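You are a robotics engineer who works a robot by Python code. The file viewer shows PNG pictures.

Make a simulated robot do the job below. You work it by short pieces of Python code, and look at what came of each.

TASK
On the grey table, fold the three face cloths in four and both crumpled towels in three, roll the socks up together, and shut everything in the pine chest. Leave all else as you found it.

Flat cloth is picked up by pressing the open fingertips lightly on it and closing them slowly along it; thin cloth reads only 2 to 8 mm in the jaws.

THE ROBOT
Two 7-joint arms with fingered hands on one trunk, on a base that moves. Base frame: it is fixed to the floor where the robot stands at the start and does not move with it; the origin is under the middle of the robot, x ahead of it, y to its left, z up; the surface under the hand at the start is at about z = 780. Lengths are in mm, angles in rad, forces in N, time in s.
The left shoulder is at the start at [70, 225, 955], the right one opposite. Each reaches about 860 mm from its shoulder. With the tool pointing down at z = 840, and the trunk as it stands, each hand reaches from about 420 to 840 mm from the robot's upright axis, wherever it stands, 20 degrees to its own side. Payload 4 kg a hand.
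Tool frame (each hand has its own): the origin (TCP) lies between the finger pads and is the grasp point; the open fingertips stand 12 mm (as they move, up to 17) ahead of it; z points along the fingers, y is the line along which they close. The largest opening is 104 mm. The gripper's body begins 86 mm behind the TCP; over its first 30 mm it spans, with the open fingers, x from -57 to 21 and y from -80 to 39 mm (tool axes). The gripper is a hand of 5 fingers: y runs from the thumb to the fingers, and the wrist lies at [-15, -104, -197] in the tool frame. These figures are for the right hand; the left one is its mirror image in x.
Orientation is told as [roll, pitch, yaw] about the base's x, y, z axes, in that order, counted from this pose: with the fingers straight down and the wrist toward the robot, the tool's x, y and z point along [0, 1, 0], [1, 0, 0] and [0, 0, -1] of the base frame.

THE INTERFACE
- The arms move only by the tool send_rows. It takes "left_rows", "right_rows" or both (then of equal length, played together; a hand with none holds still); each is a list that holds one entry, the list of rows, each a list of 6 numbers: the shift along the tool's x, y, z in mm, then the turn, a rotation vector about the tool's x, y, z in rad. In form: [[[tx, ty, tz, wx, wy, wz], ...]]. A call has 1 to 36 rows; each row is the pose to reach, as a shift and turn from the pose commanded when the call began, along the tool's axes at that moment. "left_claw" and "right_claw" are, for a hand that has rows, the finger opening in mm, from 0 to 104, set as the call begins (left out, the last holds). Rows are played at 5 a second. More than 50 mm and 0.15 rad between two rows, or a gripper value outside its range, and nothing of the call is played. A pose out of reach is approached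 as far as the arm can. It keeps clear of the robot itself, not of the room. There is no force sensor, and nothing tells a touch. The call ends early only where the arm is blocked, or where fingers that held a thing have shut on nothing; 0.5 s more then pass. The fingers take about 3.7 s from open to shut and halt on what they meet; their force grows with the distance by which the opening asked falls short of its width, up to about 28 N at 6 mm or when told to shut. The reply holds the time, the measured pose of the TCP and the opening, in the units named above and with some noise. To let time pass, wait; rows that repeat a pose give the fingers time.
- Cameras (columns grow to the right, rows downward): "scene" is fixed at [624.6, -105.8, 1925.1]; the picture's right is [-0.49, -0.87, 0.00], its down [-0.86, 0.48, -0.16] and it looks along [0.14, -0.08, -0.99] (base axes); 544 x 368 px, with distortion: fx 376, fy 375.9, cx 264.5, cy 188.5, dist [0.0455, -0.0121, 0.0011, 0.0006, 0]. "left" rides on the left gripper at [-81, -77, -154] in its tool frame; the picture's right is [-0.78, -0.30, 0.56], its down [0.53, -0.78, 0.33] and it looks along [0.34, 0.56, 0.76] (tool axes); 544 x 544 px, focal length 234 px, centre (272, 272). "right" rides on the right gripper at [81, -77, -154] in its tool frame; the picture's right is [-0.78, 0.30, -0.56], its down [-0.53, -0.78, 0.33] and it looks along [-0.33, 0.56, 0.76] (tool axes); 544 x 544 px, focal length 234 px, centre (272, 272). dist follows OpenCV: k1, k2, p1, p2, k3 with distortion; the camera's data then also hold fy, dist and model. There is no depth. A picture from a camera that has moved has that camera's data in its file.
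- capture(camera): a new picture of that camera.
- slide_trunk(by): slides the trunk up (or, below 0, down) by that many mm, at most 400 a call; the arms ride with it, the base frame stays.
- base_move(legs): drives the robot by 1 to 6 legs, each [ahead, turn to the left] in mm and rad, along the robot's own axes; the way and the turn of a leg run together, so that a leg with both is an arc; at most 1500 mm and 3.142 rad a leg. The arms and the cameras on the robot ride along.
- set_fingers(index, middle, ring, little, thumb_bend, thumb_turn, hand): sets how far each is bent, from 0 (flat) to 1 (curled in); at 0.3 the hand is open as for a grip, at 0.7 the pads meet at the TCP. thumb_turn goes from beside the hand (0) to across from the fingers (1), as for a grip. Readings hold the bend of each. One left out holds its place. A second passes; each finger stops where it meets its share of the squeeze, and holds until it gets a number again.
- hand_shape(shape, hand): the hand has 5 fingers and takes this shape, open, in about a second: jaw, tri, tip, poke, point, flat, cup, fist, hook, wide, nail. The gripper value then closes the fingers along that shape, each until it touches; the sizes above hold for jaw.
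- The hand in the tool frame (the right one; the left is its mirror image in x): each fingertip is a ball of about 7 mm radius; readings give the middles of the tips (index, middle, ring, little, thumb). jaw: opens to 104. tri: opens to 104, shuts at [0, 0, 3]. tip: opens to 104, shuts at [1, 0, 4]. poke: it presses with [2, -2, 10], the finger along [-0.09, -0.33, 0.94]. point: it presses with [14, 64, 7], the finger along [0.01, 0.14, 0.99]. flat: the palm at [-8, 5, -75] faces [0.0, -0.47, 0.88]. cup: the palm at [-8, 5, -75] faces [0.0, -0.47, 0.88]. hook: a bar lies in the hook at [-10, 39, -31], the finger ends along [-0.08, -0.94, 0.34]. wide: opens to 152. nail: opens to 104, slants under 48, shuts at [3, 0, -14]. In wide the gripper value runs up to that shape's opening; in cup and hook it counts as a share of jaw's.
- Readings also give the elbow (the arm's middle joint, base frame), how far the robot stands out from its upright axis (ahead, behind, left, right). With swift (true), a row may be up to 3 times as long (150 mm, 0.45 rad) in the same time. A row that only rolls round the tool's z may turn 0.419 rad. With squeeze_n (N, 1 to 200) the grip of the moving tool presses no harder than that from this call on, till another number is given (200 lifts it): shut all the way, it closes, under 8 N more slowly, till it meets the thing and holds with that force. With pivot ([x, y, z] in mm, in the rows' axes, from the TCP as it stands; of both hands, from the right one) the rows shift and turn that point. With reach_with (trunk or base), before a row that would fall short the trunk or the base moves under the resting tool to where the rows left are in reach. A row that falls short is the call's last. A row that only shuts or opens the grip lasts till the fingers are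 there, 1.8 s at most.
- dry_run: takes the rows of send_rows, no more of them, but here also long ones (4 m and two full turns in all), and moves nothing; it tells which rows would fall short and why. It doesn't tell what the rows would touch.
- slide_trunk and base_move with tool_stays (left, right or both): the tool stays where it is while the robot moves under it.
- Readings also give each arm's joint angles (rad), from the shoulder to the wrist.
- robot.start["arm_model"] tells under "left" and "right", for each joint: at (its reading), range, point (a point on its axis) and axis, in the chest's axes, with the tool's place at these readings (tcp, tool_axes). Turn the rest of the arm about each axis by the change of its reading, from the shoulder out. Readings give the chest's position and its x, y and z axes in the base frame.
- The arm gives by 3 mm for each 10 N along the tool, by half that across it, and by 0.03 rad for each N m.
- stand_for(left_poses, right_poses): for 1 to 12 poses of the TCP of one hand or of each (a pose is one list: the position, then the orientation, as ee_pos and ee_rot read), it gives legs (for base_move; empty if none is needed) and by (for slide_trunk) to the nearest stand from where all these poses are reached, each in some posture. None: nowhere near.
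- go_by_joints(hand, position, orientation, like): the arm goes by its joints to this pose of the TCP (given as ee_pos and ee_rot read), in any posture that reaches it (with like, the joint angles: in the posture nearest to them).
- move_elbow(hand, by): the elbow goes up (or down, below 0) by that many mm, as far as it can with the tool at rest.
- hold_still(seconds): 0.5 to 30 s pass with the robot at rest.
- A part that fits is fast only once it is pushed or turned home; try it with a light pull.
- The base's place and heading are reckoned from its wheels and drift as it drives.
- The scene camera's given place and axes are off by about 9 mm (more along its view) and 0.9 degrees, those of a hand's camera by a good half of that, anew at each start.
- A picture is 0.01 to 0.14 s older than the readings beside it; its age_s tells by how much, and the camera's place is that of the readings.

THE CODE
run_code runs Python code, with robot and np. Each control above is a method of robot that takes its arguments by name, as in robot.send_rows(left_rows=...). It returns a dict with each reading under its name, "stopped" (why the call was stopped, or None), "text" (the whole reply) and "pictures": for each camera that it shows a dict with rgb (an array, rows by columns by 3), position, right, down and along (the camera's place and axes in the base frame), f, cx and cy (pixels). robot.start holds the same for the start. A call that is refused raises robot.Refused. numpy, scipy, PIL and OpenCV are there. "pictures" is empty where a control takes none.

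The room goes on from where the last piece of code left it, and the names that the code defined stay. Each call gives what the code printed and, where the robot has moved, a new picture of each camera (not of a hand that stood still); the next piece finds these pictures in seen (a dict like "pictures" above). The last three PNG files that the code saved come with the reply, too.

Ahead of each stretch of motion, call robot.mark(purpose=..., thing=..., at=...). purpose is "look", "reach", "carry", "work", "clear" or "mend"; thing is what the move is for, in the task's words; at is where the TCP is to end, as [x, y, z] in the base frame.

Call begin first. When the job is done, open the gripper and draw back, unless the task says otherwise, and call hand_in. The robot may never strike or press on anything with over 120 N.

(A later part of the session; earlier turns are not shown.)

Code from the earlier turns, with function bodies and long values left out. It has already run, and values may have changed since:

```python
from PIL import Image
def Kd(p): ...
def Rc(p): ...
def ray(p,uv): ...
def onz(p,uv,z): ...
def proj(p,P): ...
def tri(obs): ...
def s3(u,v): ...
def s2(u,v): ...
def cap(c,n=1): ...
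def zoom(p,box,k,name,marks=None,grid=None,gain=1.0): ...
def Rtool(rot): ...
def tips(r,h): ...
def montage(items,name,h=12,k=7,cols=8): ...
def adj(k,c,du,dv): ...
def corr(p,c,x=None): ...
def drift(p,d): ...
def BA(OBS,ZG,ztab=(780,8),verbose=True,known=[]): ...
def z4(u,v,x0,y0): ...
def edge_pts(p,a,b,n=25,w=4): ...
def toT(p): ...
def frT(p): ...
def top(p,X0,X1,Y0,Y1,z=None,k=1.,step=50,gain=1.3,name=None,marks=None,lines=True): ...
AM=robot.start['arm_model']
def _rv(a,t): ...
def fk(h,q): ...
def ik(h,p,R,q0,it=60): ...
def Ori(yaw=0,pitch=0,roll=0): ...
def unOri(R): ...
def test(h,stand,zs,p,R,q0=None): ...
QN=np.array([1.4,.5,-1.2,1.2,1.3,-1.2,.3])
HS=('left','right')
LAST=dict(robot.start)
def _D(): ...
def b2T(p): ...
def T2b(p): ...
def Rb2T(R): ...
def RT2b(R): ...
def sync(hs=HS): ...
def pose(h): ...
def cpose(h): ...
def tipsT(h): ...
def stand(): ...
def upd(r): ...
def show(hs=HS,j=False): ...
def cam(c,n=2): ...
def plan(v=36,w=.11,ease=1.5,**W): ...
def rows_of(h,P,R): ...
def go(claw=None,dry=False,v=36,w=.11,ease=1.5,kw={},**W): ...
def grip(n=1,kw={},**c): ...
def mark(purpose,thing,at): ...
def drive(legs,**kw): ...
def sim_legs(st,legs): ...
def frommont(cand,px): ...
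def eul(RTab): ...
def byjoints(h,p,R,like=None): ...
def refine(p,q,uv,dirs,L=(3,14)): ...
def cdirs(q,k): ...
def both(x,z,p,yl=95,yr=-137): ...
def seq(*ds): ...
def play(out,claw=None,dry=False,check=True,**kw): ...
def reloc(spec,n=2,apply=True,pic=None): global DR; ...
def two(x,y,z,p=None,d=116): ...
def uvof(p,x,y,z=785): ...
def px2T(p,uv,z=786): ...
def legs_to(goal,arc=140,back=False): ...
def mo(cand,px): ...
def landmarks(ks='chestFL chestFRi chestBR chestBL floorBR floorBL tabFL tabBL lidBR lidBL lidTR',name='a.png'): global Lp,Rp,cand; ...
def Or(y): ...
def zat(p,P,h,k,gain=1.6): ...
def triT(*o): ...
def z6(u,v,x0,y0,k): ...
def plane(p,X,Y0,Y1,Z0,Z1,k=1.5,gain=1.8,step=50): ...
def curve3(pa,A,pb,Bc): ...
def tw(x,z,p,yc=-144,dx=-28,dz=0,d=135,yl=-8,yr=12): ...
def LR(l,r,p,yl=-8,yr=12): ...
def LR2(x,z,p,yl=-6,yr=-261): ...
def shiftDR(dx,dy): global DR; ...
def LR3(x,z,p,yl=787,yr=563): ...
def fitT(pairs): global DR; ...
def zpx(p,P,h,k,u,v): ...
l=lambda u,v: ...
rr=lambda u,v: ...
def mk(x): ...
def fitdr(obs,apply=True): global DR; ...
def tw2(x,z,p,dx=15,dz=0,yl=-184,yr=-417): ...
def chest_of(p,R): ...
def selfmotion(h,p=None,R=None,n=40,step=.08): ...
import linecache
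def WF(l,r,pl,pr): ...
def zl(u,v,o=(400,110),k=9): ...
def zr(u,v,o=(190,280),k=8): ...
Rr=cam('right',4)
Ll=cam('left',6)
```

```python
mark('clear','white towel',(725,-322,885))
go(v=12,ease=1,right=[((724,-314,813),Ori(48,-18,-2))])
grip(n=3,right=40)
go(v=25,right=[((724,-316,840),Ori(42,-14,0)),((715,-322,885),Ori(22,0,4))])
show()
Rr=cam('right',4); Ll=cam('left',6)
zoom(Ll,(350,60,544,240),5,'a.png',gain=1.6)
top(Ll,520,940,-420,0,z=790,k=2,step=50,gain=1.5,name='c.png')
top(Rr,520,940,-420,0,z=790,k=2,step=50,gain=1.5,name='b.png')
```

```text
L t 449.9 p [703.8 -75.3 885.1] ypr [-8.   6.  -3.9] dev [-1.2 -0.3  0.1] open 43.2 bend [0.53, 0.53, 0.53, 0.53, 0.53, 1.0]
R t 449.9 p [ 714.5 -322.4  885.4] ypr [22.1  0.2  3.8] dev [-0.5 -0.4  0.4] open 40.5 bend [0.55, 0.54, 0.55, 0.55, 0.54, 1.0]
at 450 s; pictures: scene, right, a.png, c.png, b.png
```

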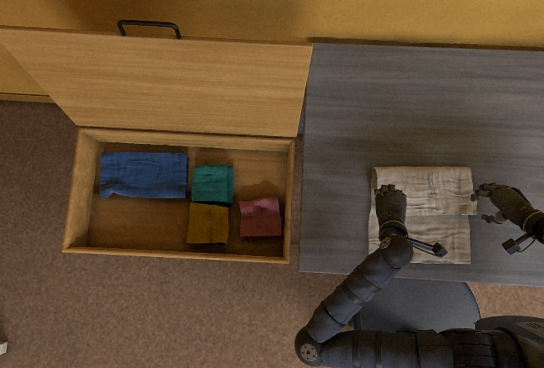

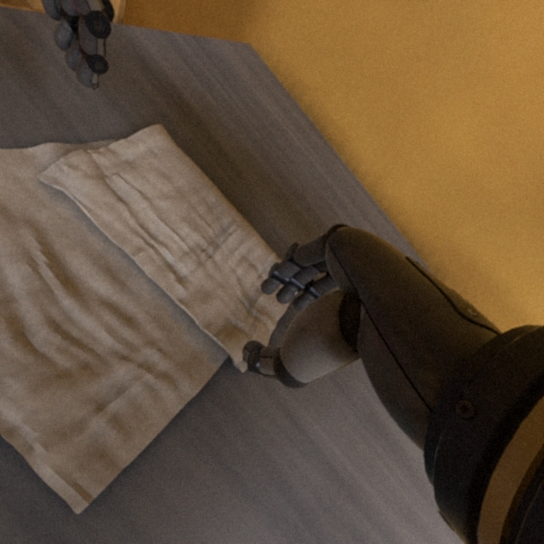

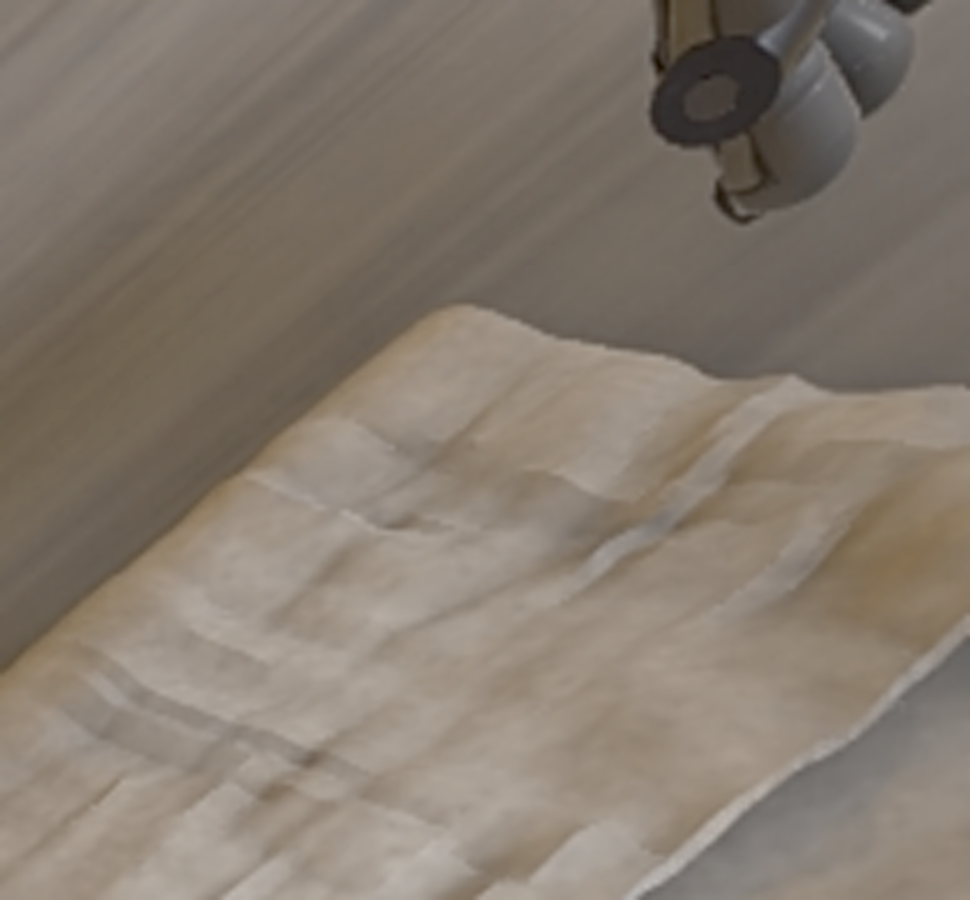

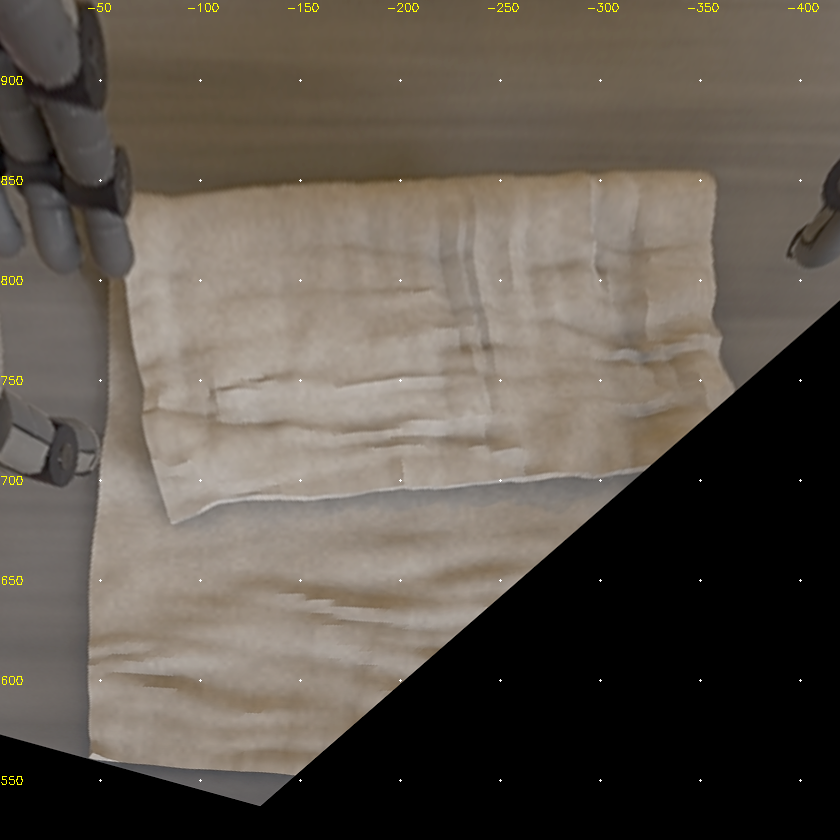

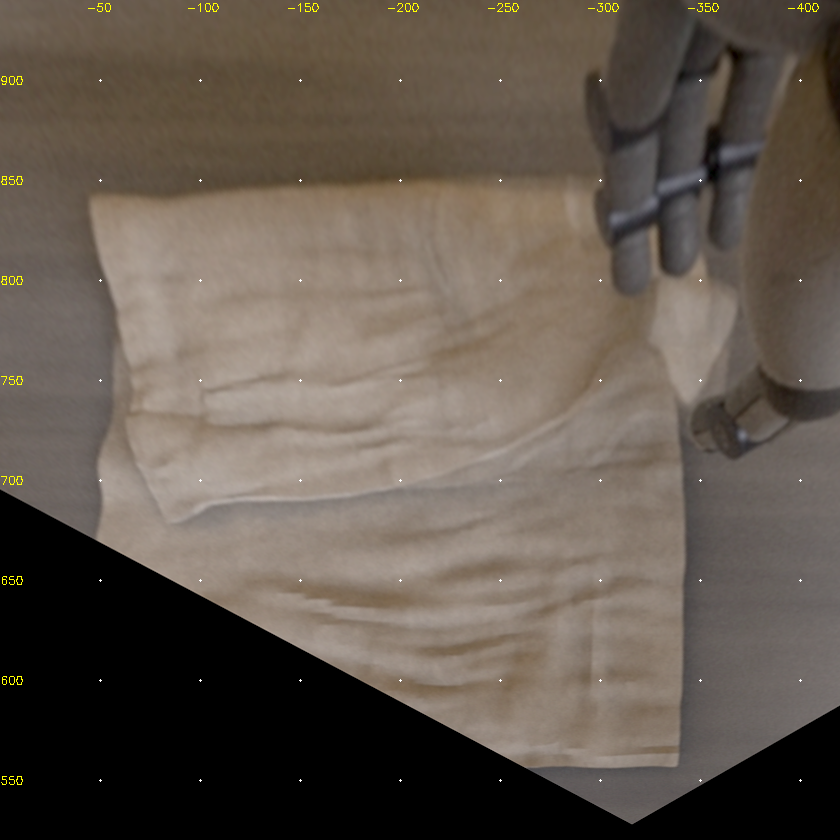

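```python
zs=LAST['chest position'][2]; print(zs,stand(),AM['left']['range'] if 'range' in AM['left'] else AM['left'].keys())
def C2(x,z,p,dx=11,yl=-90,yr=-320): return dict(left=((x,yl,z),Ori(2,p,-4)),right=((x+dx,yr,z),Ori(4,p,4)))
for st,w in (((303,-386,-.5),C2(821,794,-5)),((303,-386,-.5),C2(765,875,0)),((128,-384,-.5),C2(553,812,12)),((128,-384,-.5),C2(670,794,-6))):
    for h in w:
        q,e,mg,Pp=test(h,st,zs,*w[h],QN); print(h,st[0],w[h][0],np.round(q,2),np.round(e,1),np.round(mg,2))
Rr=cam('right',4); top(Rr,520,940,-420,0,z=790,k=2,step=50,gain=1.5,name='b.png'); show(j=True)
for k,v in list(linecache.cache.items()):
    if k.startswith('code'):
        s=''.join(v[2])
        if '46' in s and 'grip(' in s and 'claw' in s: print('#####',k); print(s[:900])
```

```text
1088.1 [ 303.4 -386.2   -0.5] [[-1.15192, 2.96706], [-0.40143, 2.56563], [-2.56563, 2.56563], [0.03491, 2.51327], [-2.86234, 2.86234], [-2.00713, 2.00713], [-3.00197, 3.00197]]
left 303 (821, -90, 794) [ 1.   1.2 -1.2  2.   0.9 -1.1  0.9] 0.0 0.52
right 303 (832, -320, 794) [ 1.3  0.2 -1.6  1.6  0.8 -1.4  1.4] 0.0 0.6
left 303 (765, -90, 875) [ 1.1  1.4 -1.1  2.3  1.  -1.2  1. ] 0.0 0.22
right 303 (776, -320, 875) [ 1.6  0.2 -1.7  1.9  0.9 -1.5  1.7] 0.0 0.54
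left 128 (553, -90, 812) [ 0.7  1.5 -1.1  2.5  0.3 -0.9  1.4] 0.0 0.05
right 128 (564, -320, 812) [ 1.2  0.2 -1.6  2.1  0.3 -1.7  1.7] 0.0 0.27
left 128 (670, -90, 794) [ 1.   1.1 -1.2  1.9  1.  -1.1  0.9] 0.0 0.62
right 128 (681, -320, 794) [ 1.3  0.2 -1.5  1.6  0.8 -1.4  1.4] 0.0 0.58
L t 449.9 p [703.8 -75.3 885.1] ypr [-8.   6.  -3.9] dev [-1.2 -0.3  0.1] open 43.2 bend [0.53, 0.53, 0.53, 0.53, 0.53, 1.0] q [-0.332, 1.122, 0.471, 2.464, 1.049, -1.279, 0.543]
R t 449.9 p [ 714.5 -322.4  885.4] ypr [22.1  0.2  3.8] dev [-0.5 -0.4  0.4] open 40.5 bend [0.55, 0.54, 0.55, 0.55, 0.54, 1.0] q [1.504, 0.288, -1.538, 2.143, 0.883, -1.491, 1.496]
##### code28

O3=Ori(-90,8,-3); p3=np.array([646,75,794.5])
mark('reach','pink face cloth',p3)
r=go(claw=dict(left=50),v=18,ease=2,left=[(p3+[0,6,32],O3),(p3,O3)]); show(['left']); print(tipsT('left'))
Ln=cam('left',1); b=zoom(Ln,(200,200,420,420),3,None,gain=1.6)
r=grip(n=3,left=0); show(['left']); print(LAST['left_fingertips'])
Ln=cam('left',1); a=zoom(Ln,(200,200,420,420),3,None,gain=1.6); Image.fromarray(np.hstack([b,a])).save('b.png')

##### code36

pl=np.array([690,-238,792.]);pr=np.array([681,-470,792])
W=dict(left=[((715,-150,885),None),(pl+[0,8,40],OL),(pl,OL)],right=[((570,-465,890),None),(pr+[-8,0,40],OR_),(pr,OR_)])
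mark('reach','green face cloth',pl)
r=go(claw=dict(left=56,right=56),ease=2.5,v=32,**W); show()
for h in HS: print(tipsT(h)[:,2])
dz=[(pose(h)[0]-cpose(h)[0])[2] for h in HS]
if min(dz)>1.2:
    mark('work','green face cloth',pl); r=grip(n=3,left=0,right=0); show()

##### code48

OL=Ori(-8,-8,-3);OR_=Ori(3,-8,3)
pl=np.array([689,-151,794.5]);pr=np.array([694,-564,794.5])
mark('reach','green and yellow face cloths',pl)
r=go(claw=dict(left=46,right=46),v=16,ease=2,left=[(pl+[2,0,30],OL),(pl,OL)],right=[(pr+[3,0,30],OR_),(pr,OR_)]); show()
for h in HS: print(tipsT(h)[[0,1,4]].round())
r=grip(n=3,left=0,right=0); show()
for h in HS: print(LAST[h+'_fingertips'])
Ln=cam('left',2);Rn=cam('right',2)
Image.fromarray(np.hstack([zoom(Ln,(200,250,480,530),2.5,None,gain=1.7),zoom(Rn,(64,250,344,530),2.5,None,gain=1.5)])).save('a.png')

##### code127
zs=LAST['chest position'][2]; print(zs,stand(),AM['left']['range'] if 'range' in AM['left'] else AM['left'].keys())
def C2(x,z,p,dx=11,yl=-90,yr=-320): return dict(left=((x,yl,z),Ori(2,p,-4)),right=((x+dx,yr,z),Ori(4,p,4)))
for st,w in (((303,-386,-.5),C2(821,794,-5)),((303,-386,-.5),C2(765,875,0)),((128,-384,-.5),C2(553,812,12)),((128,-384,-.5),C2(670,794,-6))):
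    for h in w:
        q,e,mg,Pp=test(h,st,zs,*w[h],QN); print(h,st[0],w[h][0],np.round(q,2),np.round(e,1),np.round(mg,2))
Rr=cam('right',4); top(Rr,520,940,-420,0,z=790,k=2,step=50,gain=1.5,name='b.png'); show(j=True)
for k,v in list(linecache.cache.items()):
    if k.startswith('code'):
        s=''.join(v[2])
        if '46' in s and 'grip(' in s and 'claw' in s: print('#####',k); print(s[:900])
at 450 s; pictures: b.png
```

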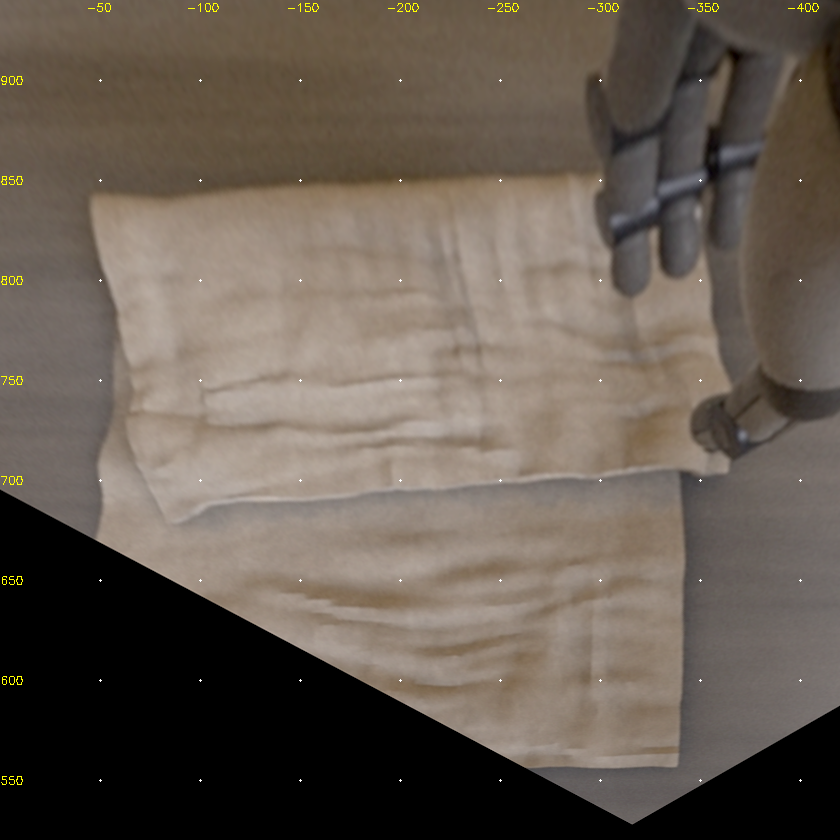

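```python
mark('reach','white towel',(821,-90,794))
go(v=30,ease=2,claw=dict(left=46,right=46),**seq(C2(800,860,-3),C2(821,825,-6),C2(821,794,-6)))
show(j=True)
for h in HS: print(tipsT(h)[[0,1,2,4]].round())
Rr=cam('right',3); Ll=cam('left',3)
Image.fromarray(np.hstack([zoom(Ll,(180,220,400,440),3,None,gain=1.7),zoom(Rr,(144,220,364,440),3,None,gain=1.7)])).save('a.png')
```

```text
L t 452.5 p [820.6 -90.3 795.6] ypr [ 2.2 -5.8 -3.9] dev [-0.4 -0.3  1.6] open 45.6 bend [0.52, 0.53, 0.53, 0.53, 0.52, 1.0] q [0.496, 0.962, -0.48, 1.981, 0.819, -1.389, 0.688]
R t 452.5 p [ 831.2 -320.6  795.2] ypr [ 3.8 -5.8  4. ] dev [-0.8 -0.6  1.2] open 45.6 bend [0.52, 0.53, 0.52, 0.53, 0.52, 1.0] q [1.374, 0.188, -1.602, 1.637, 0.84, -1.374, 1.48]
[[850. -95. 789.]
 [849. -79. 788.]
 [849. -62. 791.]
 [791. -91. 796.]]
[[ 860. -313.  789.]
 [ 861. -330.  788.]
 [ 862. -345.  790.]
 [ 800. -322.  796.]]
at 452 s; pictures: scene, right, left, a.png
```

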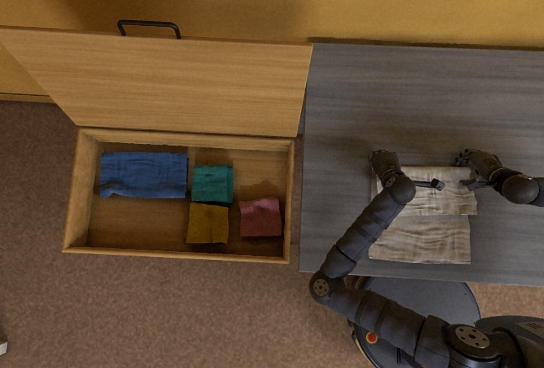

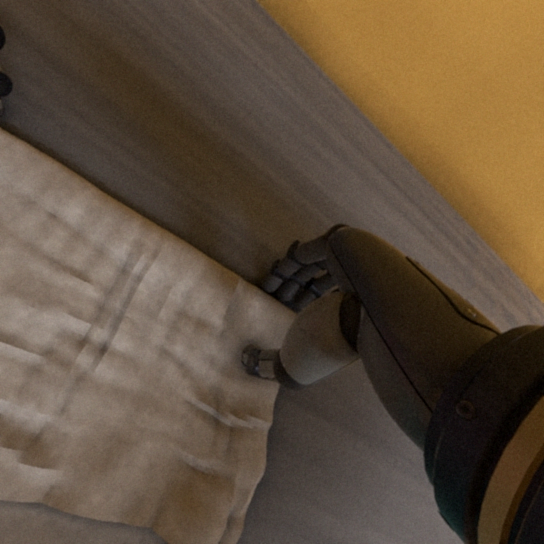

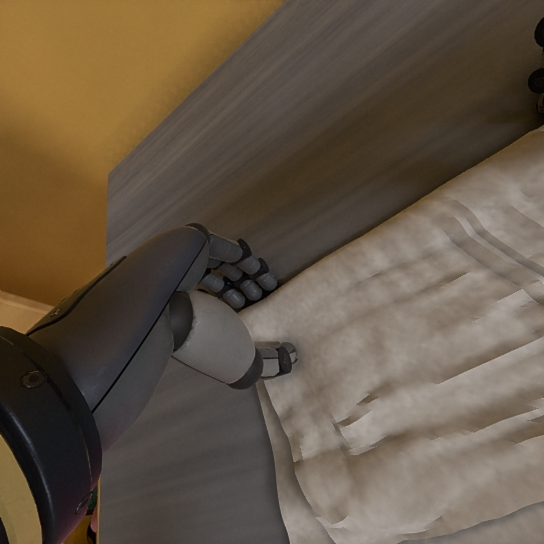

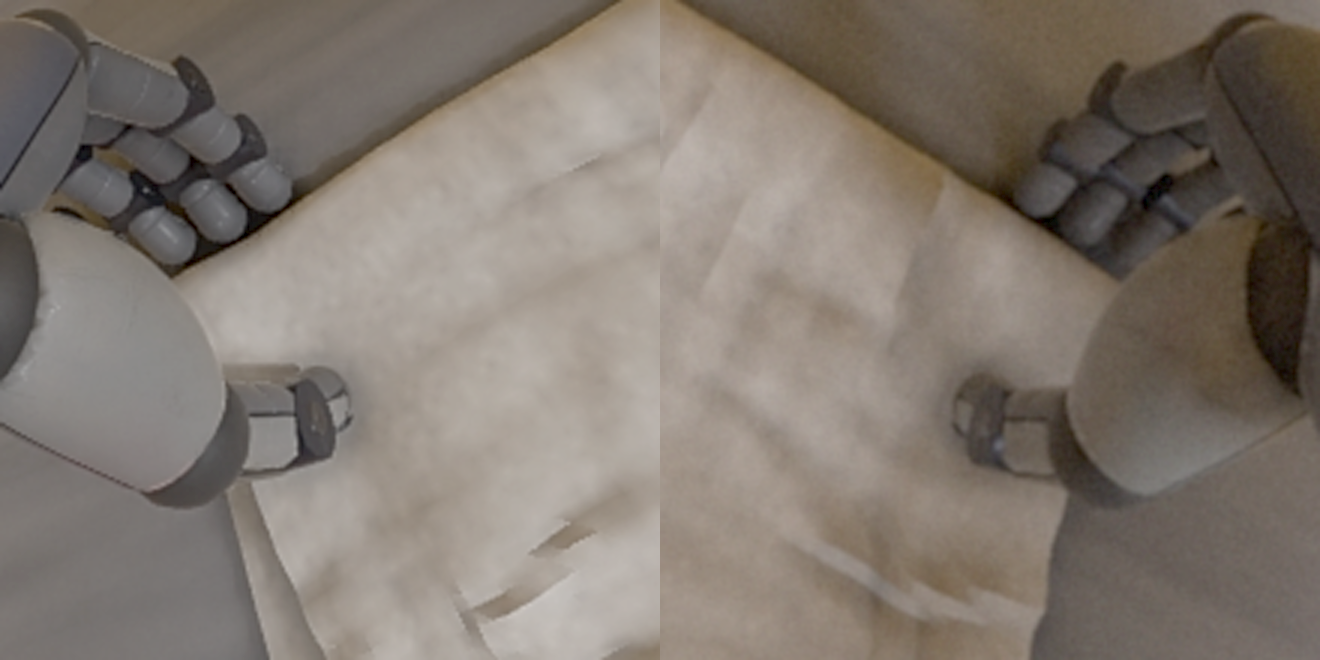

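```python
mark('work','white towel',(785,-90,866))
grip(n=3,left=0,right=0)
go(v=24,**seq(C2(813,828,-4),C2(785,866,0)))
show()
Rr=cam('right',3); Ll=cam('left',3)
Image.fromarray(np.hstack([zoom(Ll,(180,220,400,440),3,None,gain=1.7),zoom(Rr,(144,220,364,440),3,None,gain=1.7)])).save('a.png')
```

```text
L t 457.0 p [784.5 -90.6 866.8] ypr [ 2.  -0.1 -3.8] dev [-0.5 -0.6  0.8] open 0.0 bend [0.68, 0.7, 0.71, 0.72, 0.67, 1.0]
R t 457.0 p [ 795.9 -320.7  867. ] ypr [ 3.8 -0.1  4. ] dev [-0.1 -0.7  1. ] open 0.0 bend [0.67, 0.7, 0.72, 0.72, 0.68, 1.0]
at 457 s; pictures: scene, right, left, a.png
```

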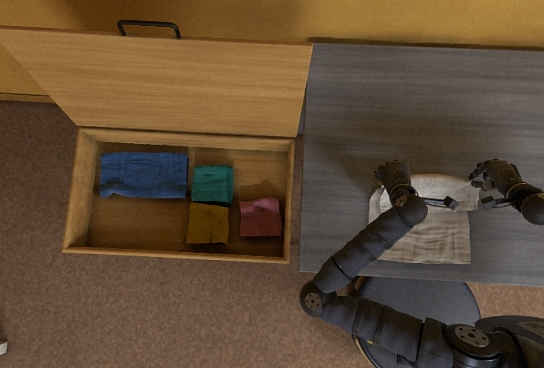

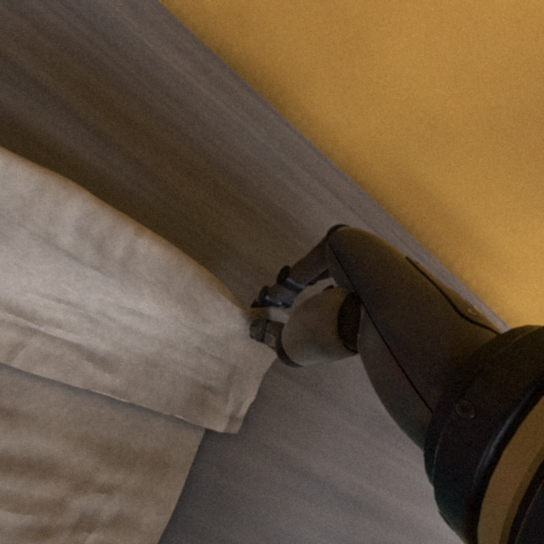

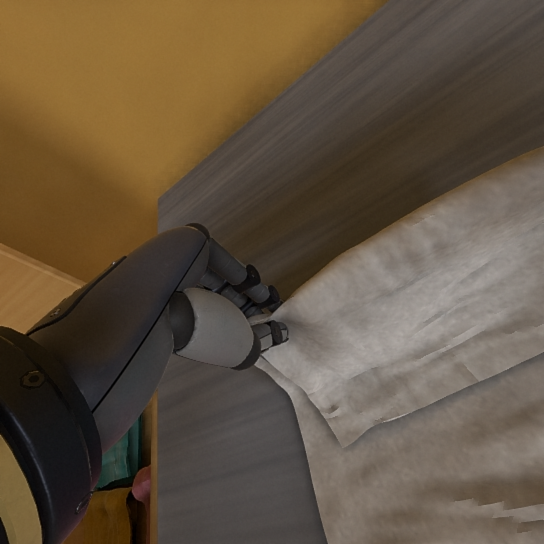

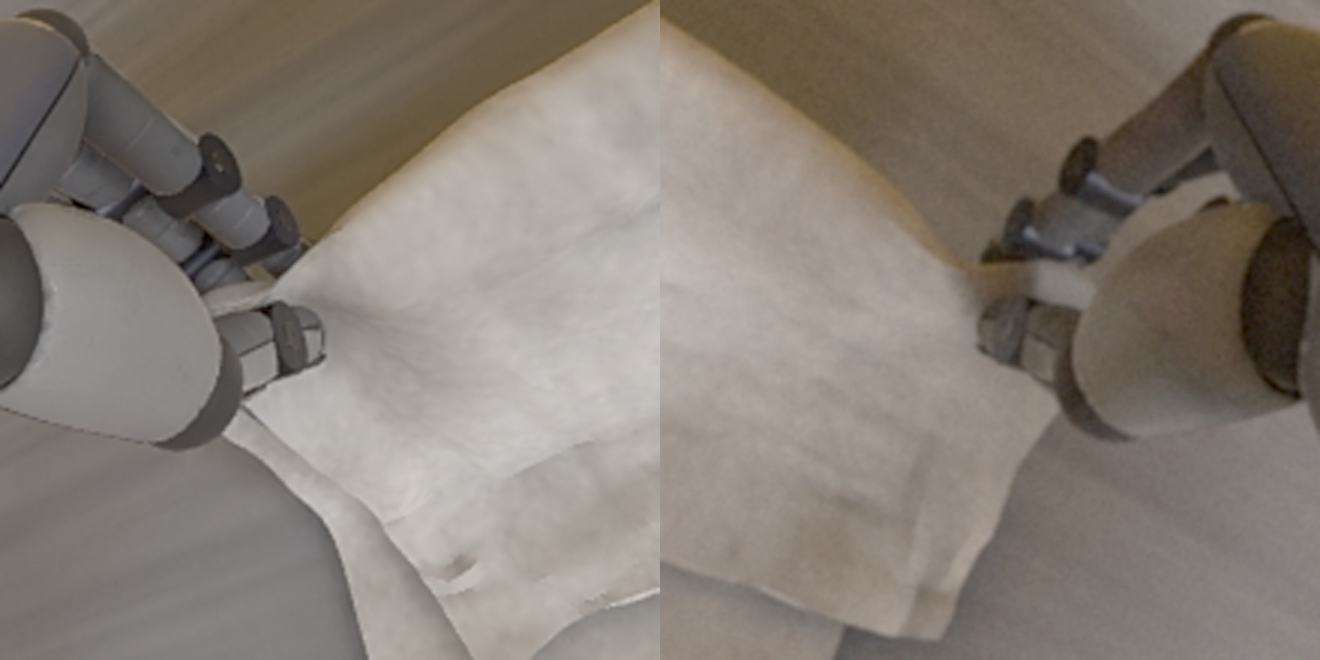

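```python
mark('work','white towel',(595,-88,866))
drive([(-188,0)])
show()
Rr=cam('right',3); Ll=cam('left',3); S=cam('scene',3)
top(S,450,940,-460,60,z=790,k=1.6,step=50,name='a.png')
top(Ll,450,870,-420,0,z=790,k=2,step=50,gain=1.5,name='c.png')
top(Rr,450,870,-420,0,z=790,k=2,step=50,gain=1.5,name='b.png')
```

```text
stand [ 119.2 -392.9   -0.5]
L t 459.0 p [599.7 -89.  867.2] ypr [ 2.1  0.1 -3.8] dev [0. 0. 0.] open 0.0 bend [0.68, 0.7, 0.71, 0.72, 0.67, 1.0]
R t 459.0 p [ 611.3 -319.1  867.2] ypr [4.  0.1 4. ] dev [0. 0. 0.] open 0.0 bend [0.67, 0.7, 0.72, 0.72, 0.68, 1.0]
at 459 s; pictures: scene, right, left, a.png, c.png, b.png
```

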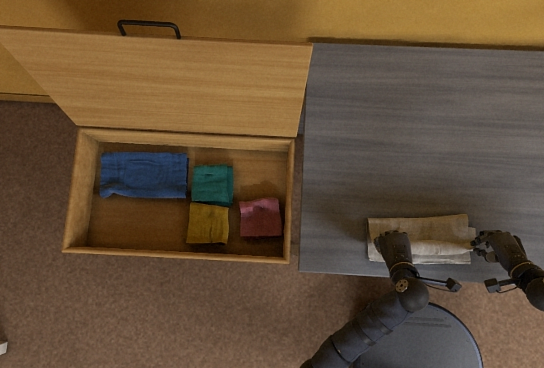

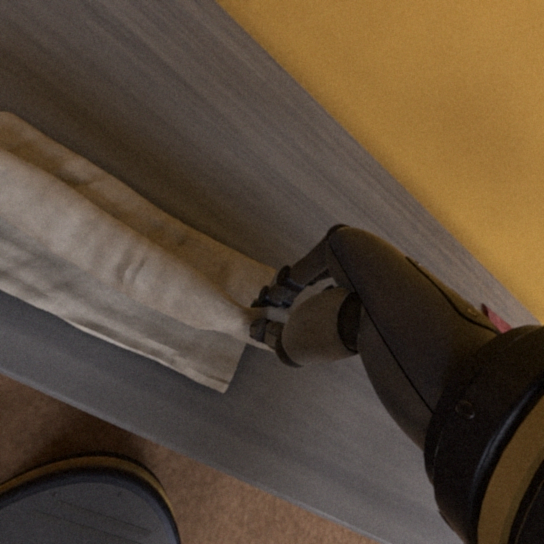

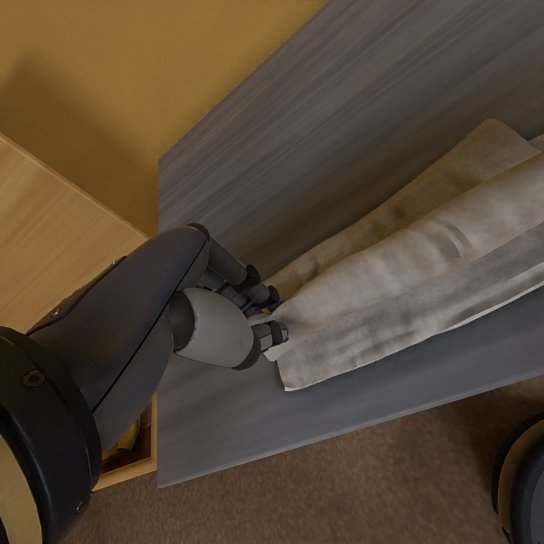

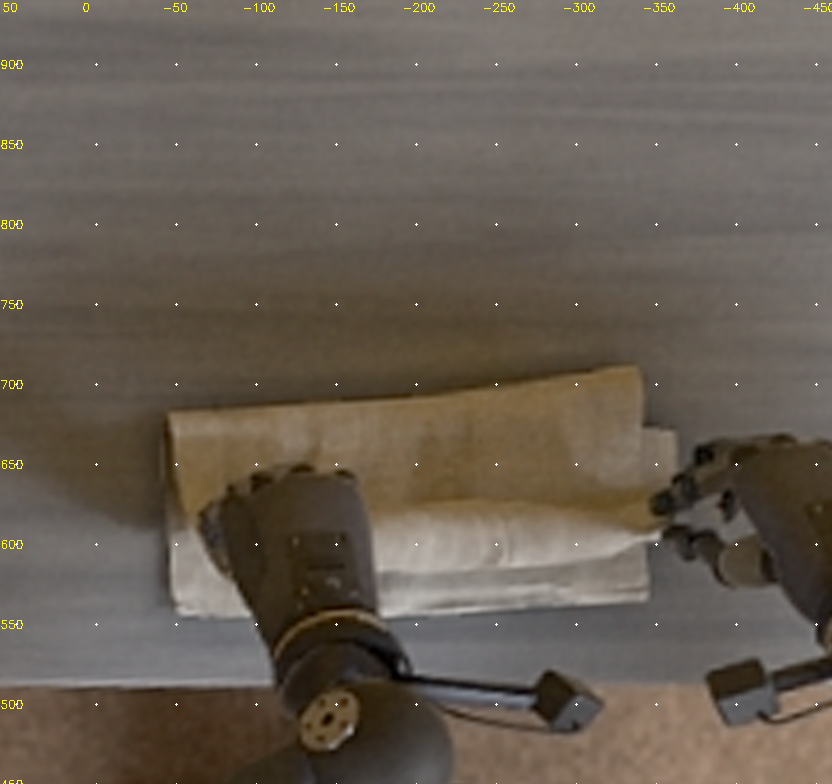

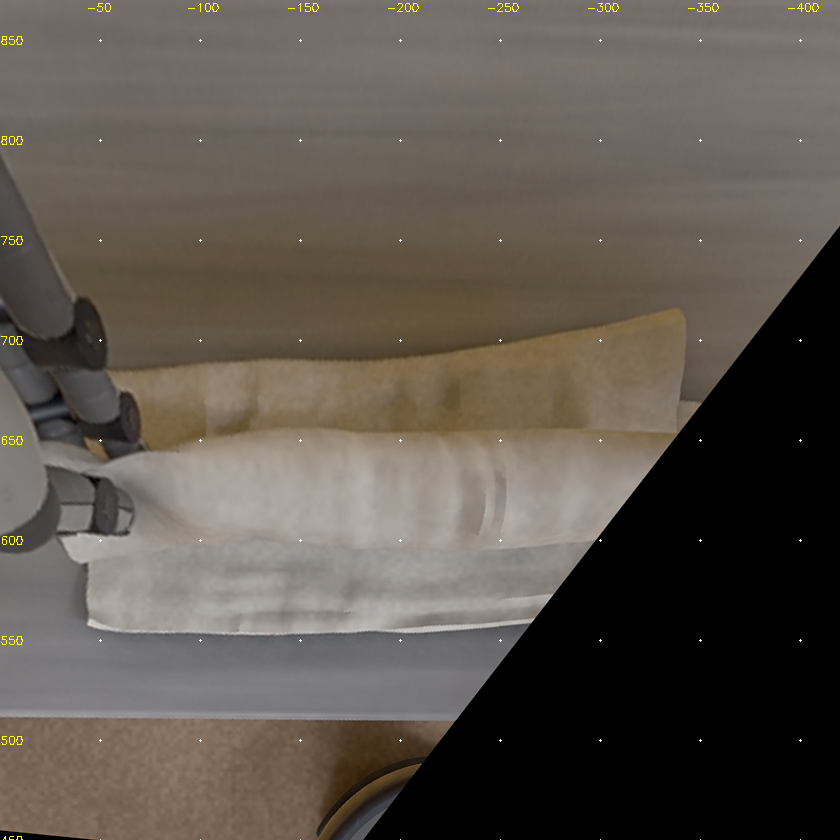

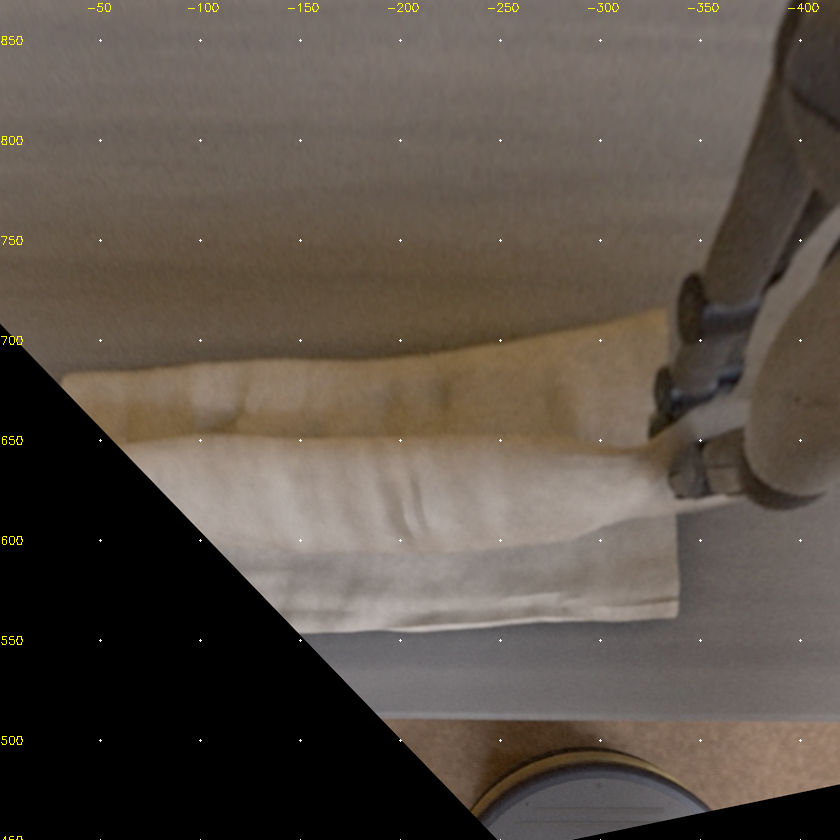

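```python
mark('work','white towel',(562,-86,814))
go(v=20,**seq(C2(575,842,10,dx=8,yl=-87,yr=-317),C2(560,815,18,dx=7,yl=-86,yr=-316)))
show(j=True)
Rr=cam('right',3); Ll=cam('left',3); S=cam('scene',3)
top(S,450,800,-460,60,z=790,k=1.6,step=50,name='a.png')
top(Ll,450,800,-420,0,z=790,k=2,step=50,gain=1.5,name='c.png')
top(Rr,450,800,-420,0,z=790,k=2,step=50,gain=1.5,name='b.png')
```

```text
L t 460.6 p [560.9 -86.4 815.4] ypr [ 1.8 17.8 -4. ] dev [ 0.9 -0.4  0.4] open 0.0 bend [0.67, 0.7, 0.71, 0.72, 0.67, 1.0] q [-0.36, 1.248, -0.007, 2.426, 0.302, -0.932, 1.124]
R t 460.6 p [ 567.1 -315.6  814.7] ypr [ 4.1 17.7  3.8] dev [ 0.1  0.4 -0.3] open 0.0 bend [0.67, 0.7, 0.72, 0.72, 0.68, 1.0] q [1.384, 0.143, -1.822, 2.07, 0.353, -1.695, 1.925]
at 461 s; pictures: scene, right, left, a.png, c.png, b.png
```

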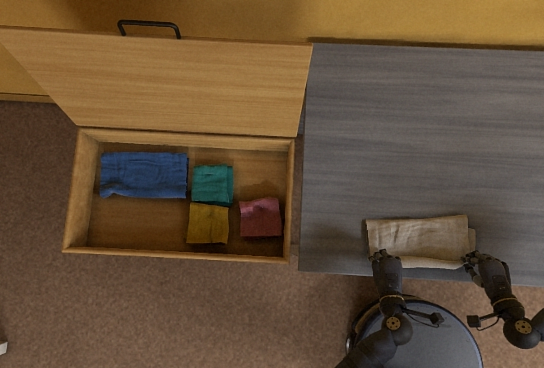

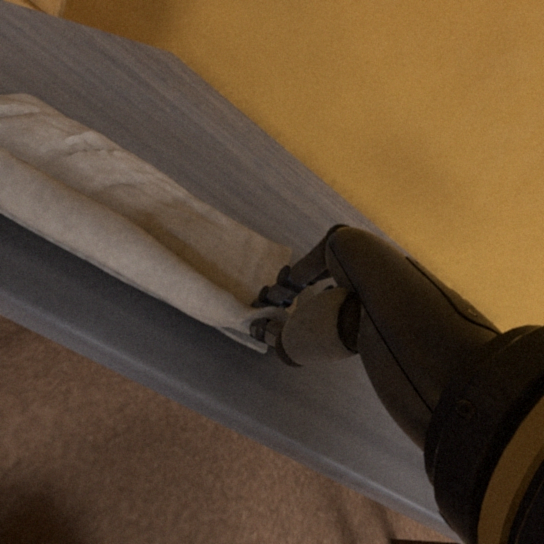

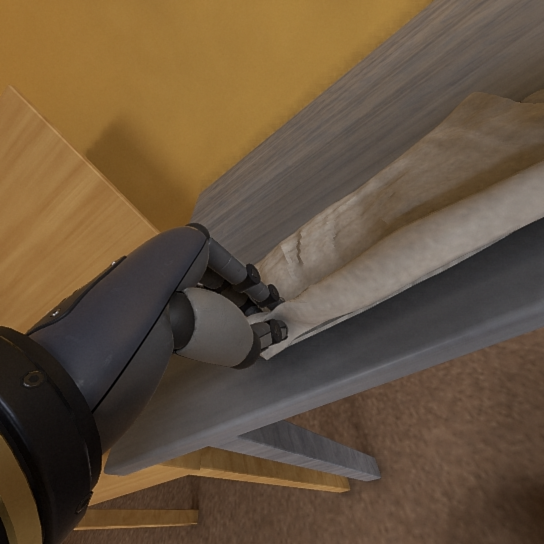

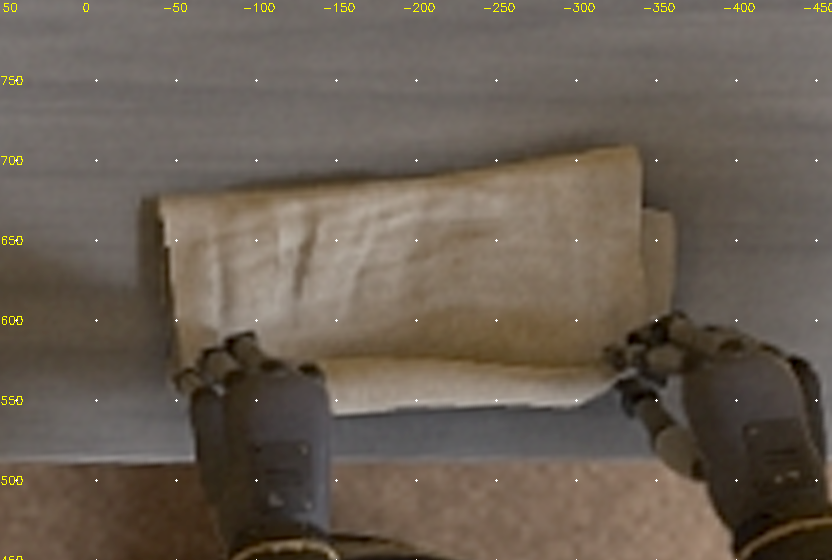

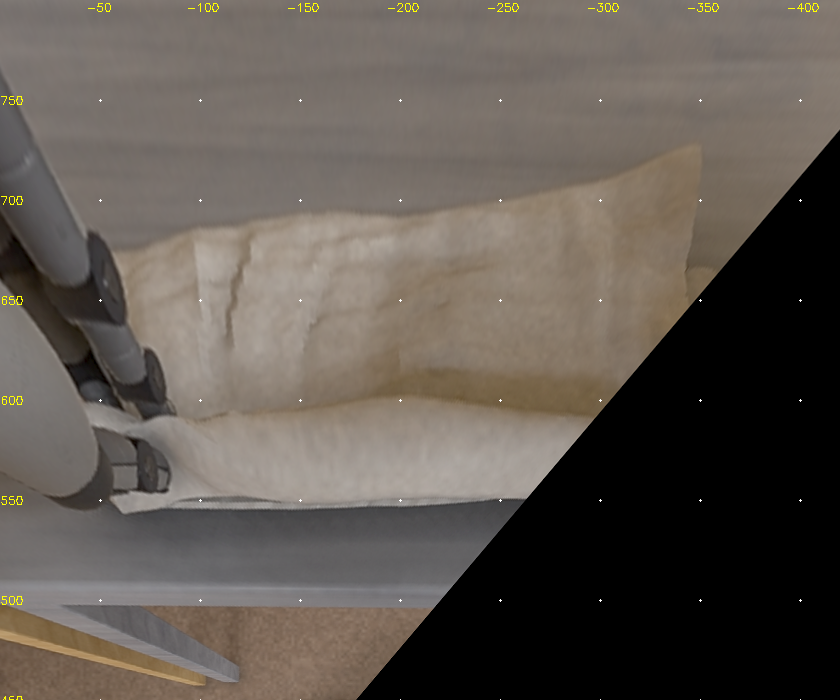

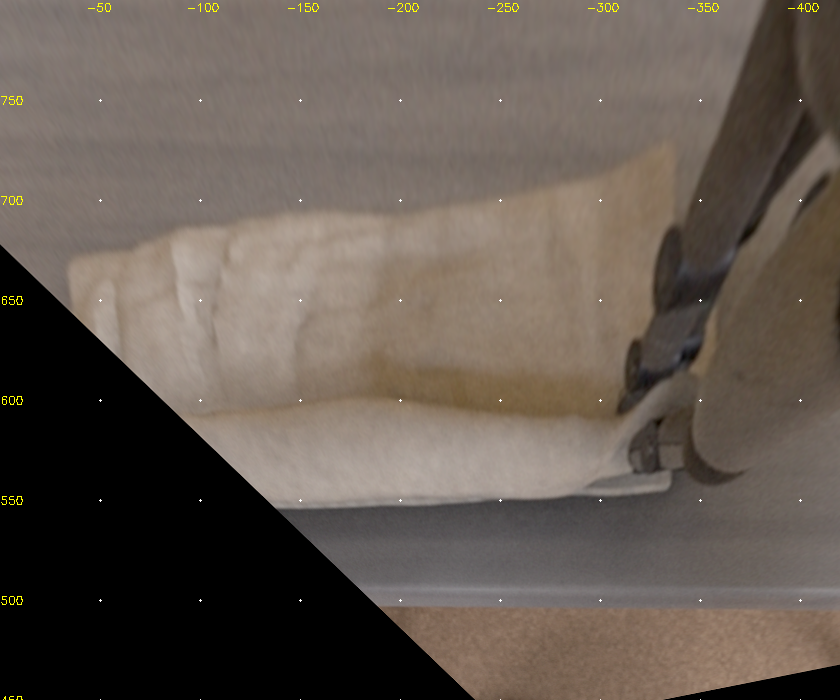

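```python
go(v=10,ease=1,right=[((555,-316,814),None)])
mark('clear','white towel',(640,-108,870))
grip(n=3,left=46,right=46)
go(v=28,ease=2,left=[((553,-86,850),Ori(2,14,-4)),((585,-95,880),Ori(4,6,-4)),((645,-108,868),Ori(5,-3,-4))],right=[((548,-316,850),Ori(4,14,4)),((590,-320,880),Ori(7,6,4)),((670,-326,868),Ori(9,-3,4))])
show()
Rr=cam('right',4); Ll=cam('left',4); S=cam('scene',3)
top(S,450,800,-460,60,z=790,k=1.6,step=50,name='a.png')
top(Ll,450,800,-420,0,z=792,k=2,step=50,gain=1.5,name='c.png')
top(Rr,450,800,-420,0,z=792,k=2,step=50,gain=1.5,name='b.png')
```

```text
L t 465.6 p [ 645.5 -108.5  867.6] ypr [ 5.1 -3.1 -4.2] dev [ 0.5 -0.5 -0.4] open 46.9 bend [0.53, 0.52, 0.52, 0.53, 0.51, 1.0]
R t 465.6 p [ 671.1 -326.4  867.7] ypr [ 8.9 -3.2  4.1] dev [ 1.1 -0.4 -0.3] open 46.9 bend [0.52, 0.52, 0.52, 0.53, 0.51, 1.0]
at 466 s; pictures: scene, right, left, a.png, c.png, b.png
```

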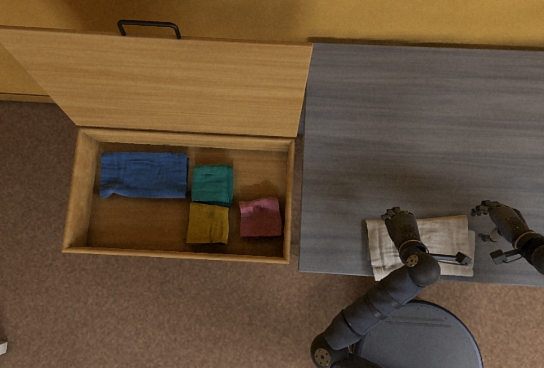

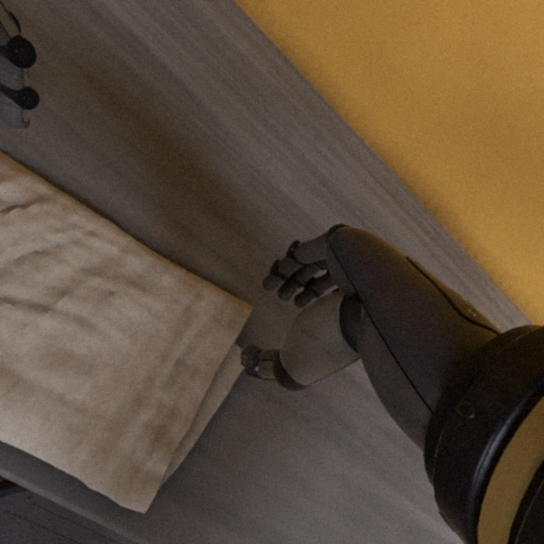

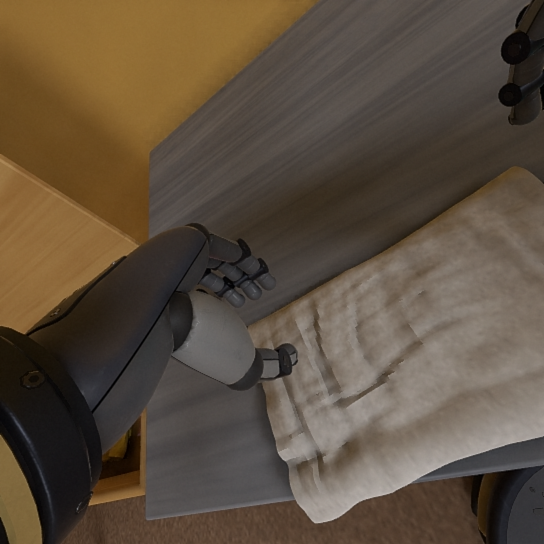

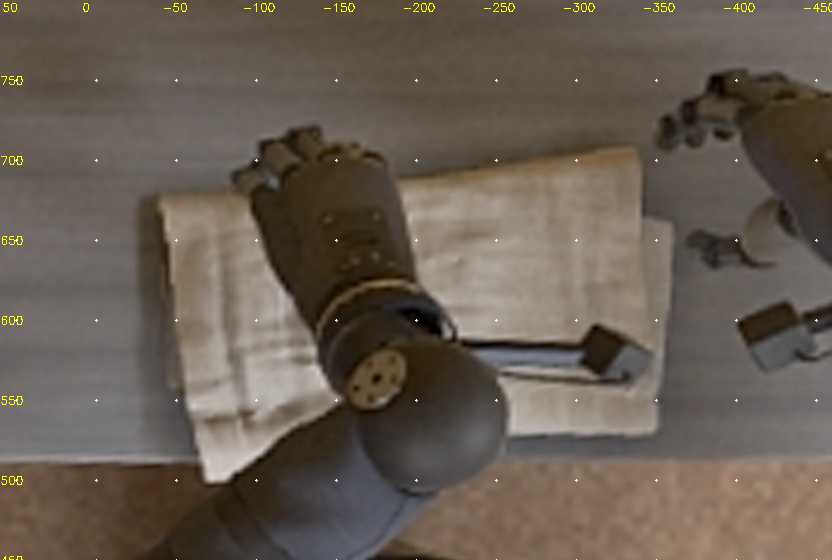

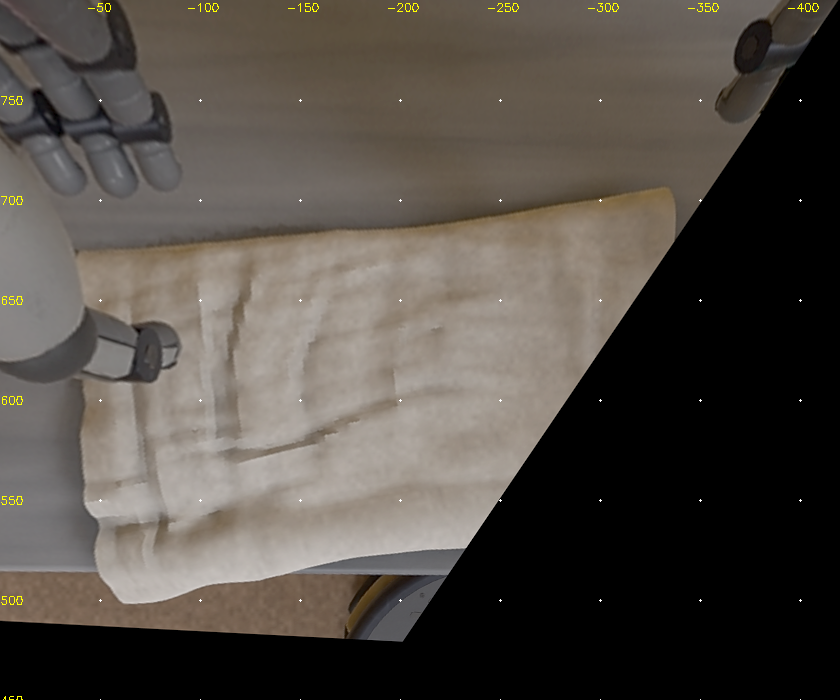

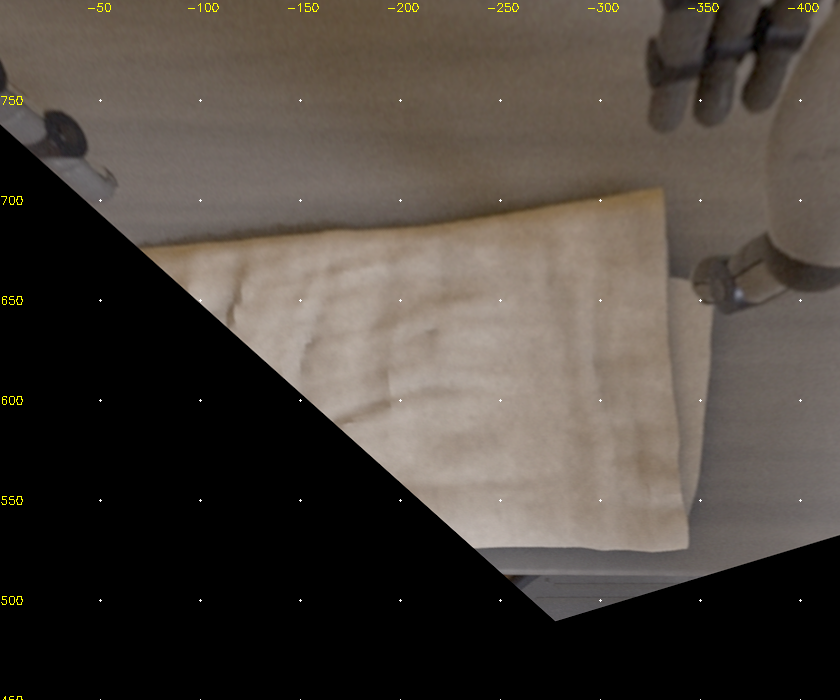

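```python
OL=Ori(5,-7,-3); OR_=Ori(9,-7,4); pl=np.array([654,-103,795.]); pr=np.array([676,-316,795.])
mark('reach','white towel',pl)
go(v=20,ease=2,claw=dict(left=54,right=56),left=[(pl+[0,0,30],OL),(pl,OL)],right=[(pr+[0,0,30],OR_),(pr,OR_)]); show()
for h in HS: print(tipsT(h)[[0,1,2,4]].round())
Rr=cam('right',3); Ll=cam('left',3)
Image.fromarray(np.hstack([zoom(Ll,(180,220,400,440),3,None,gain=1.7),zoom(Rr,(144,220,364,440),3,None,gain=1.7)])).save('a.png')
```

```text
L t 467.2 p [ 654.9 -103.   796.4] ypr [ 5.2 -6.7 -3.1] dev [ 0.9 -0.   1.4] open 52.7 bend [0.5, 0.5, 0.5, 0.5, 0.5, 1.0]
R t 467.2 p [ 676.3 -315.7  796.6] ypr [ 9.1 -6.9  3.9] dev [0.3 0.3 1.6] open 55.1 bend [0.49, 0.49, 0.48, 0.49, 0.5, 1.0]
[[ 689. -106.  789.]
 [ 687.  -90.  788.]
 [ 686.  -73.  792.]
 [ 620. -107.  797.]]
[[ 709. -304.  788.]
 [ 711. -321.  788.]
 [ 716. -336.  789.]
 [ 641. -321.  798.]]
at 467 s; pictures: scene, right, left, a.png
```

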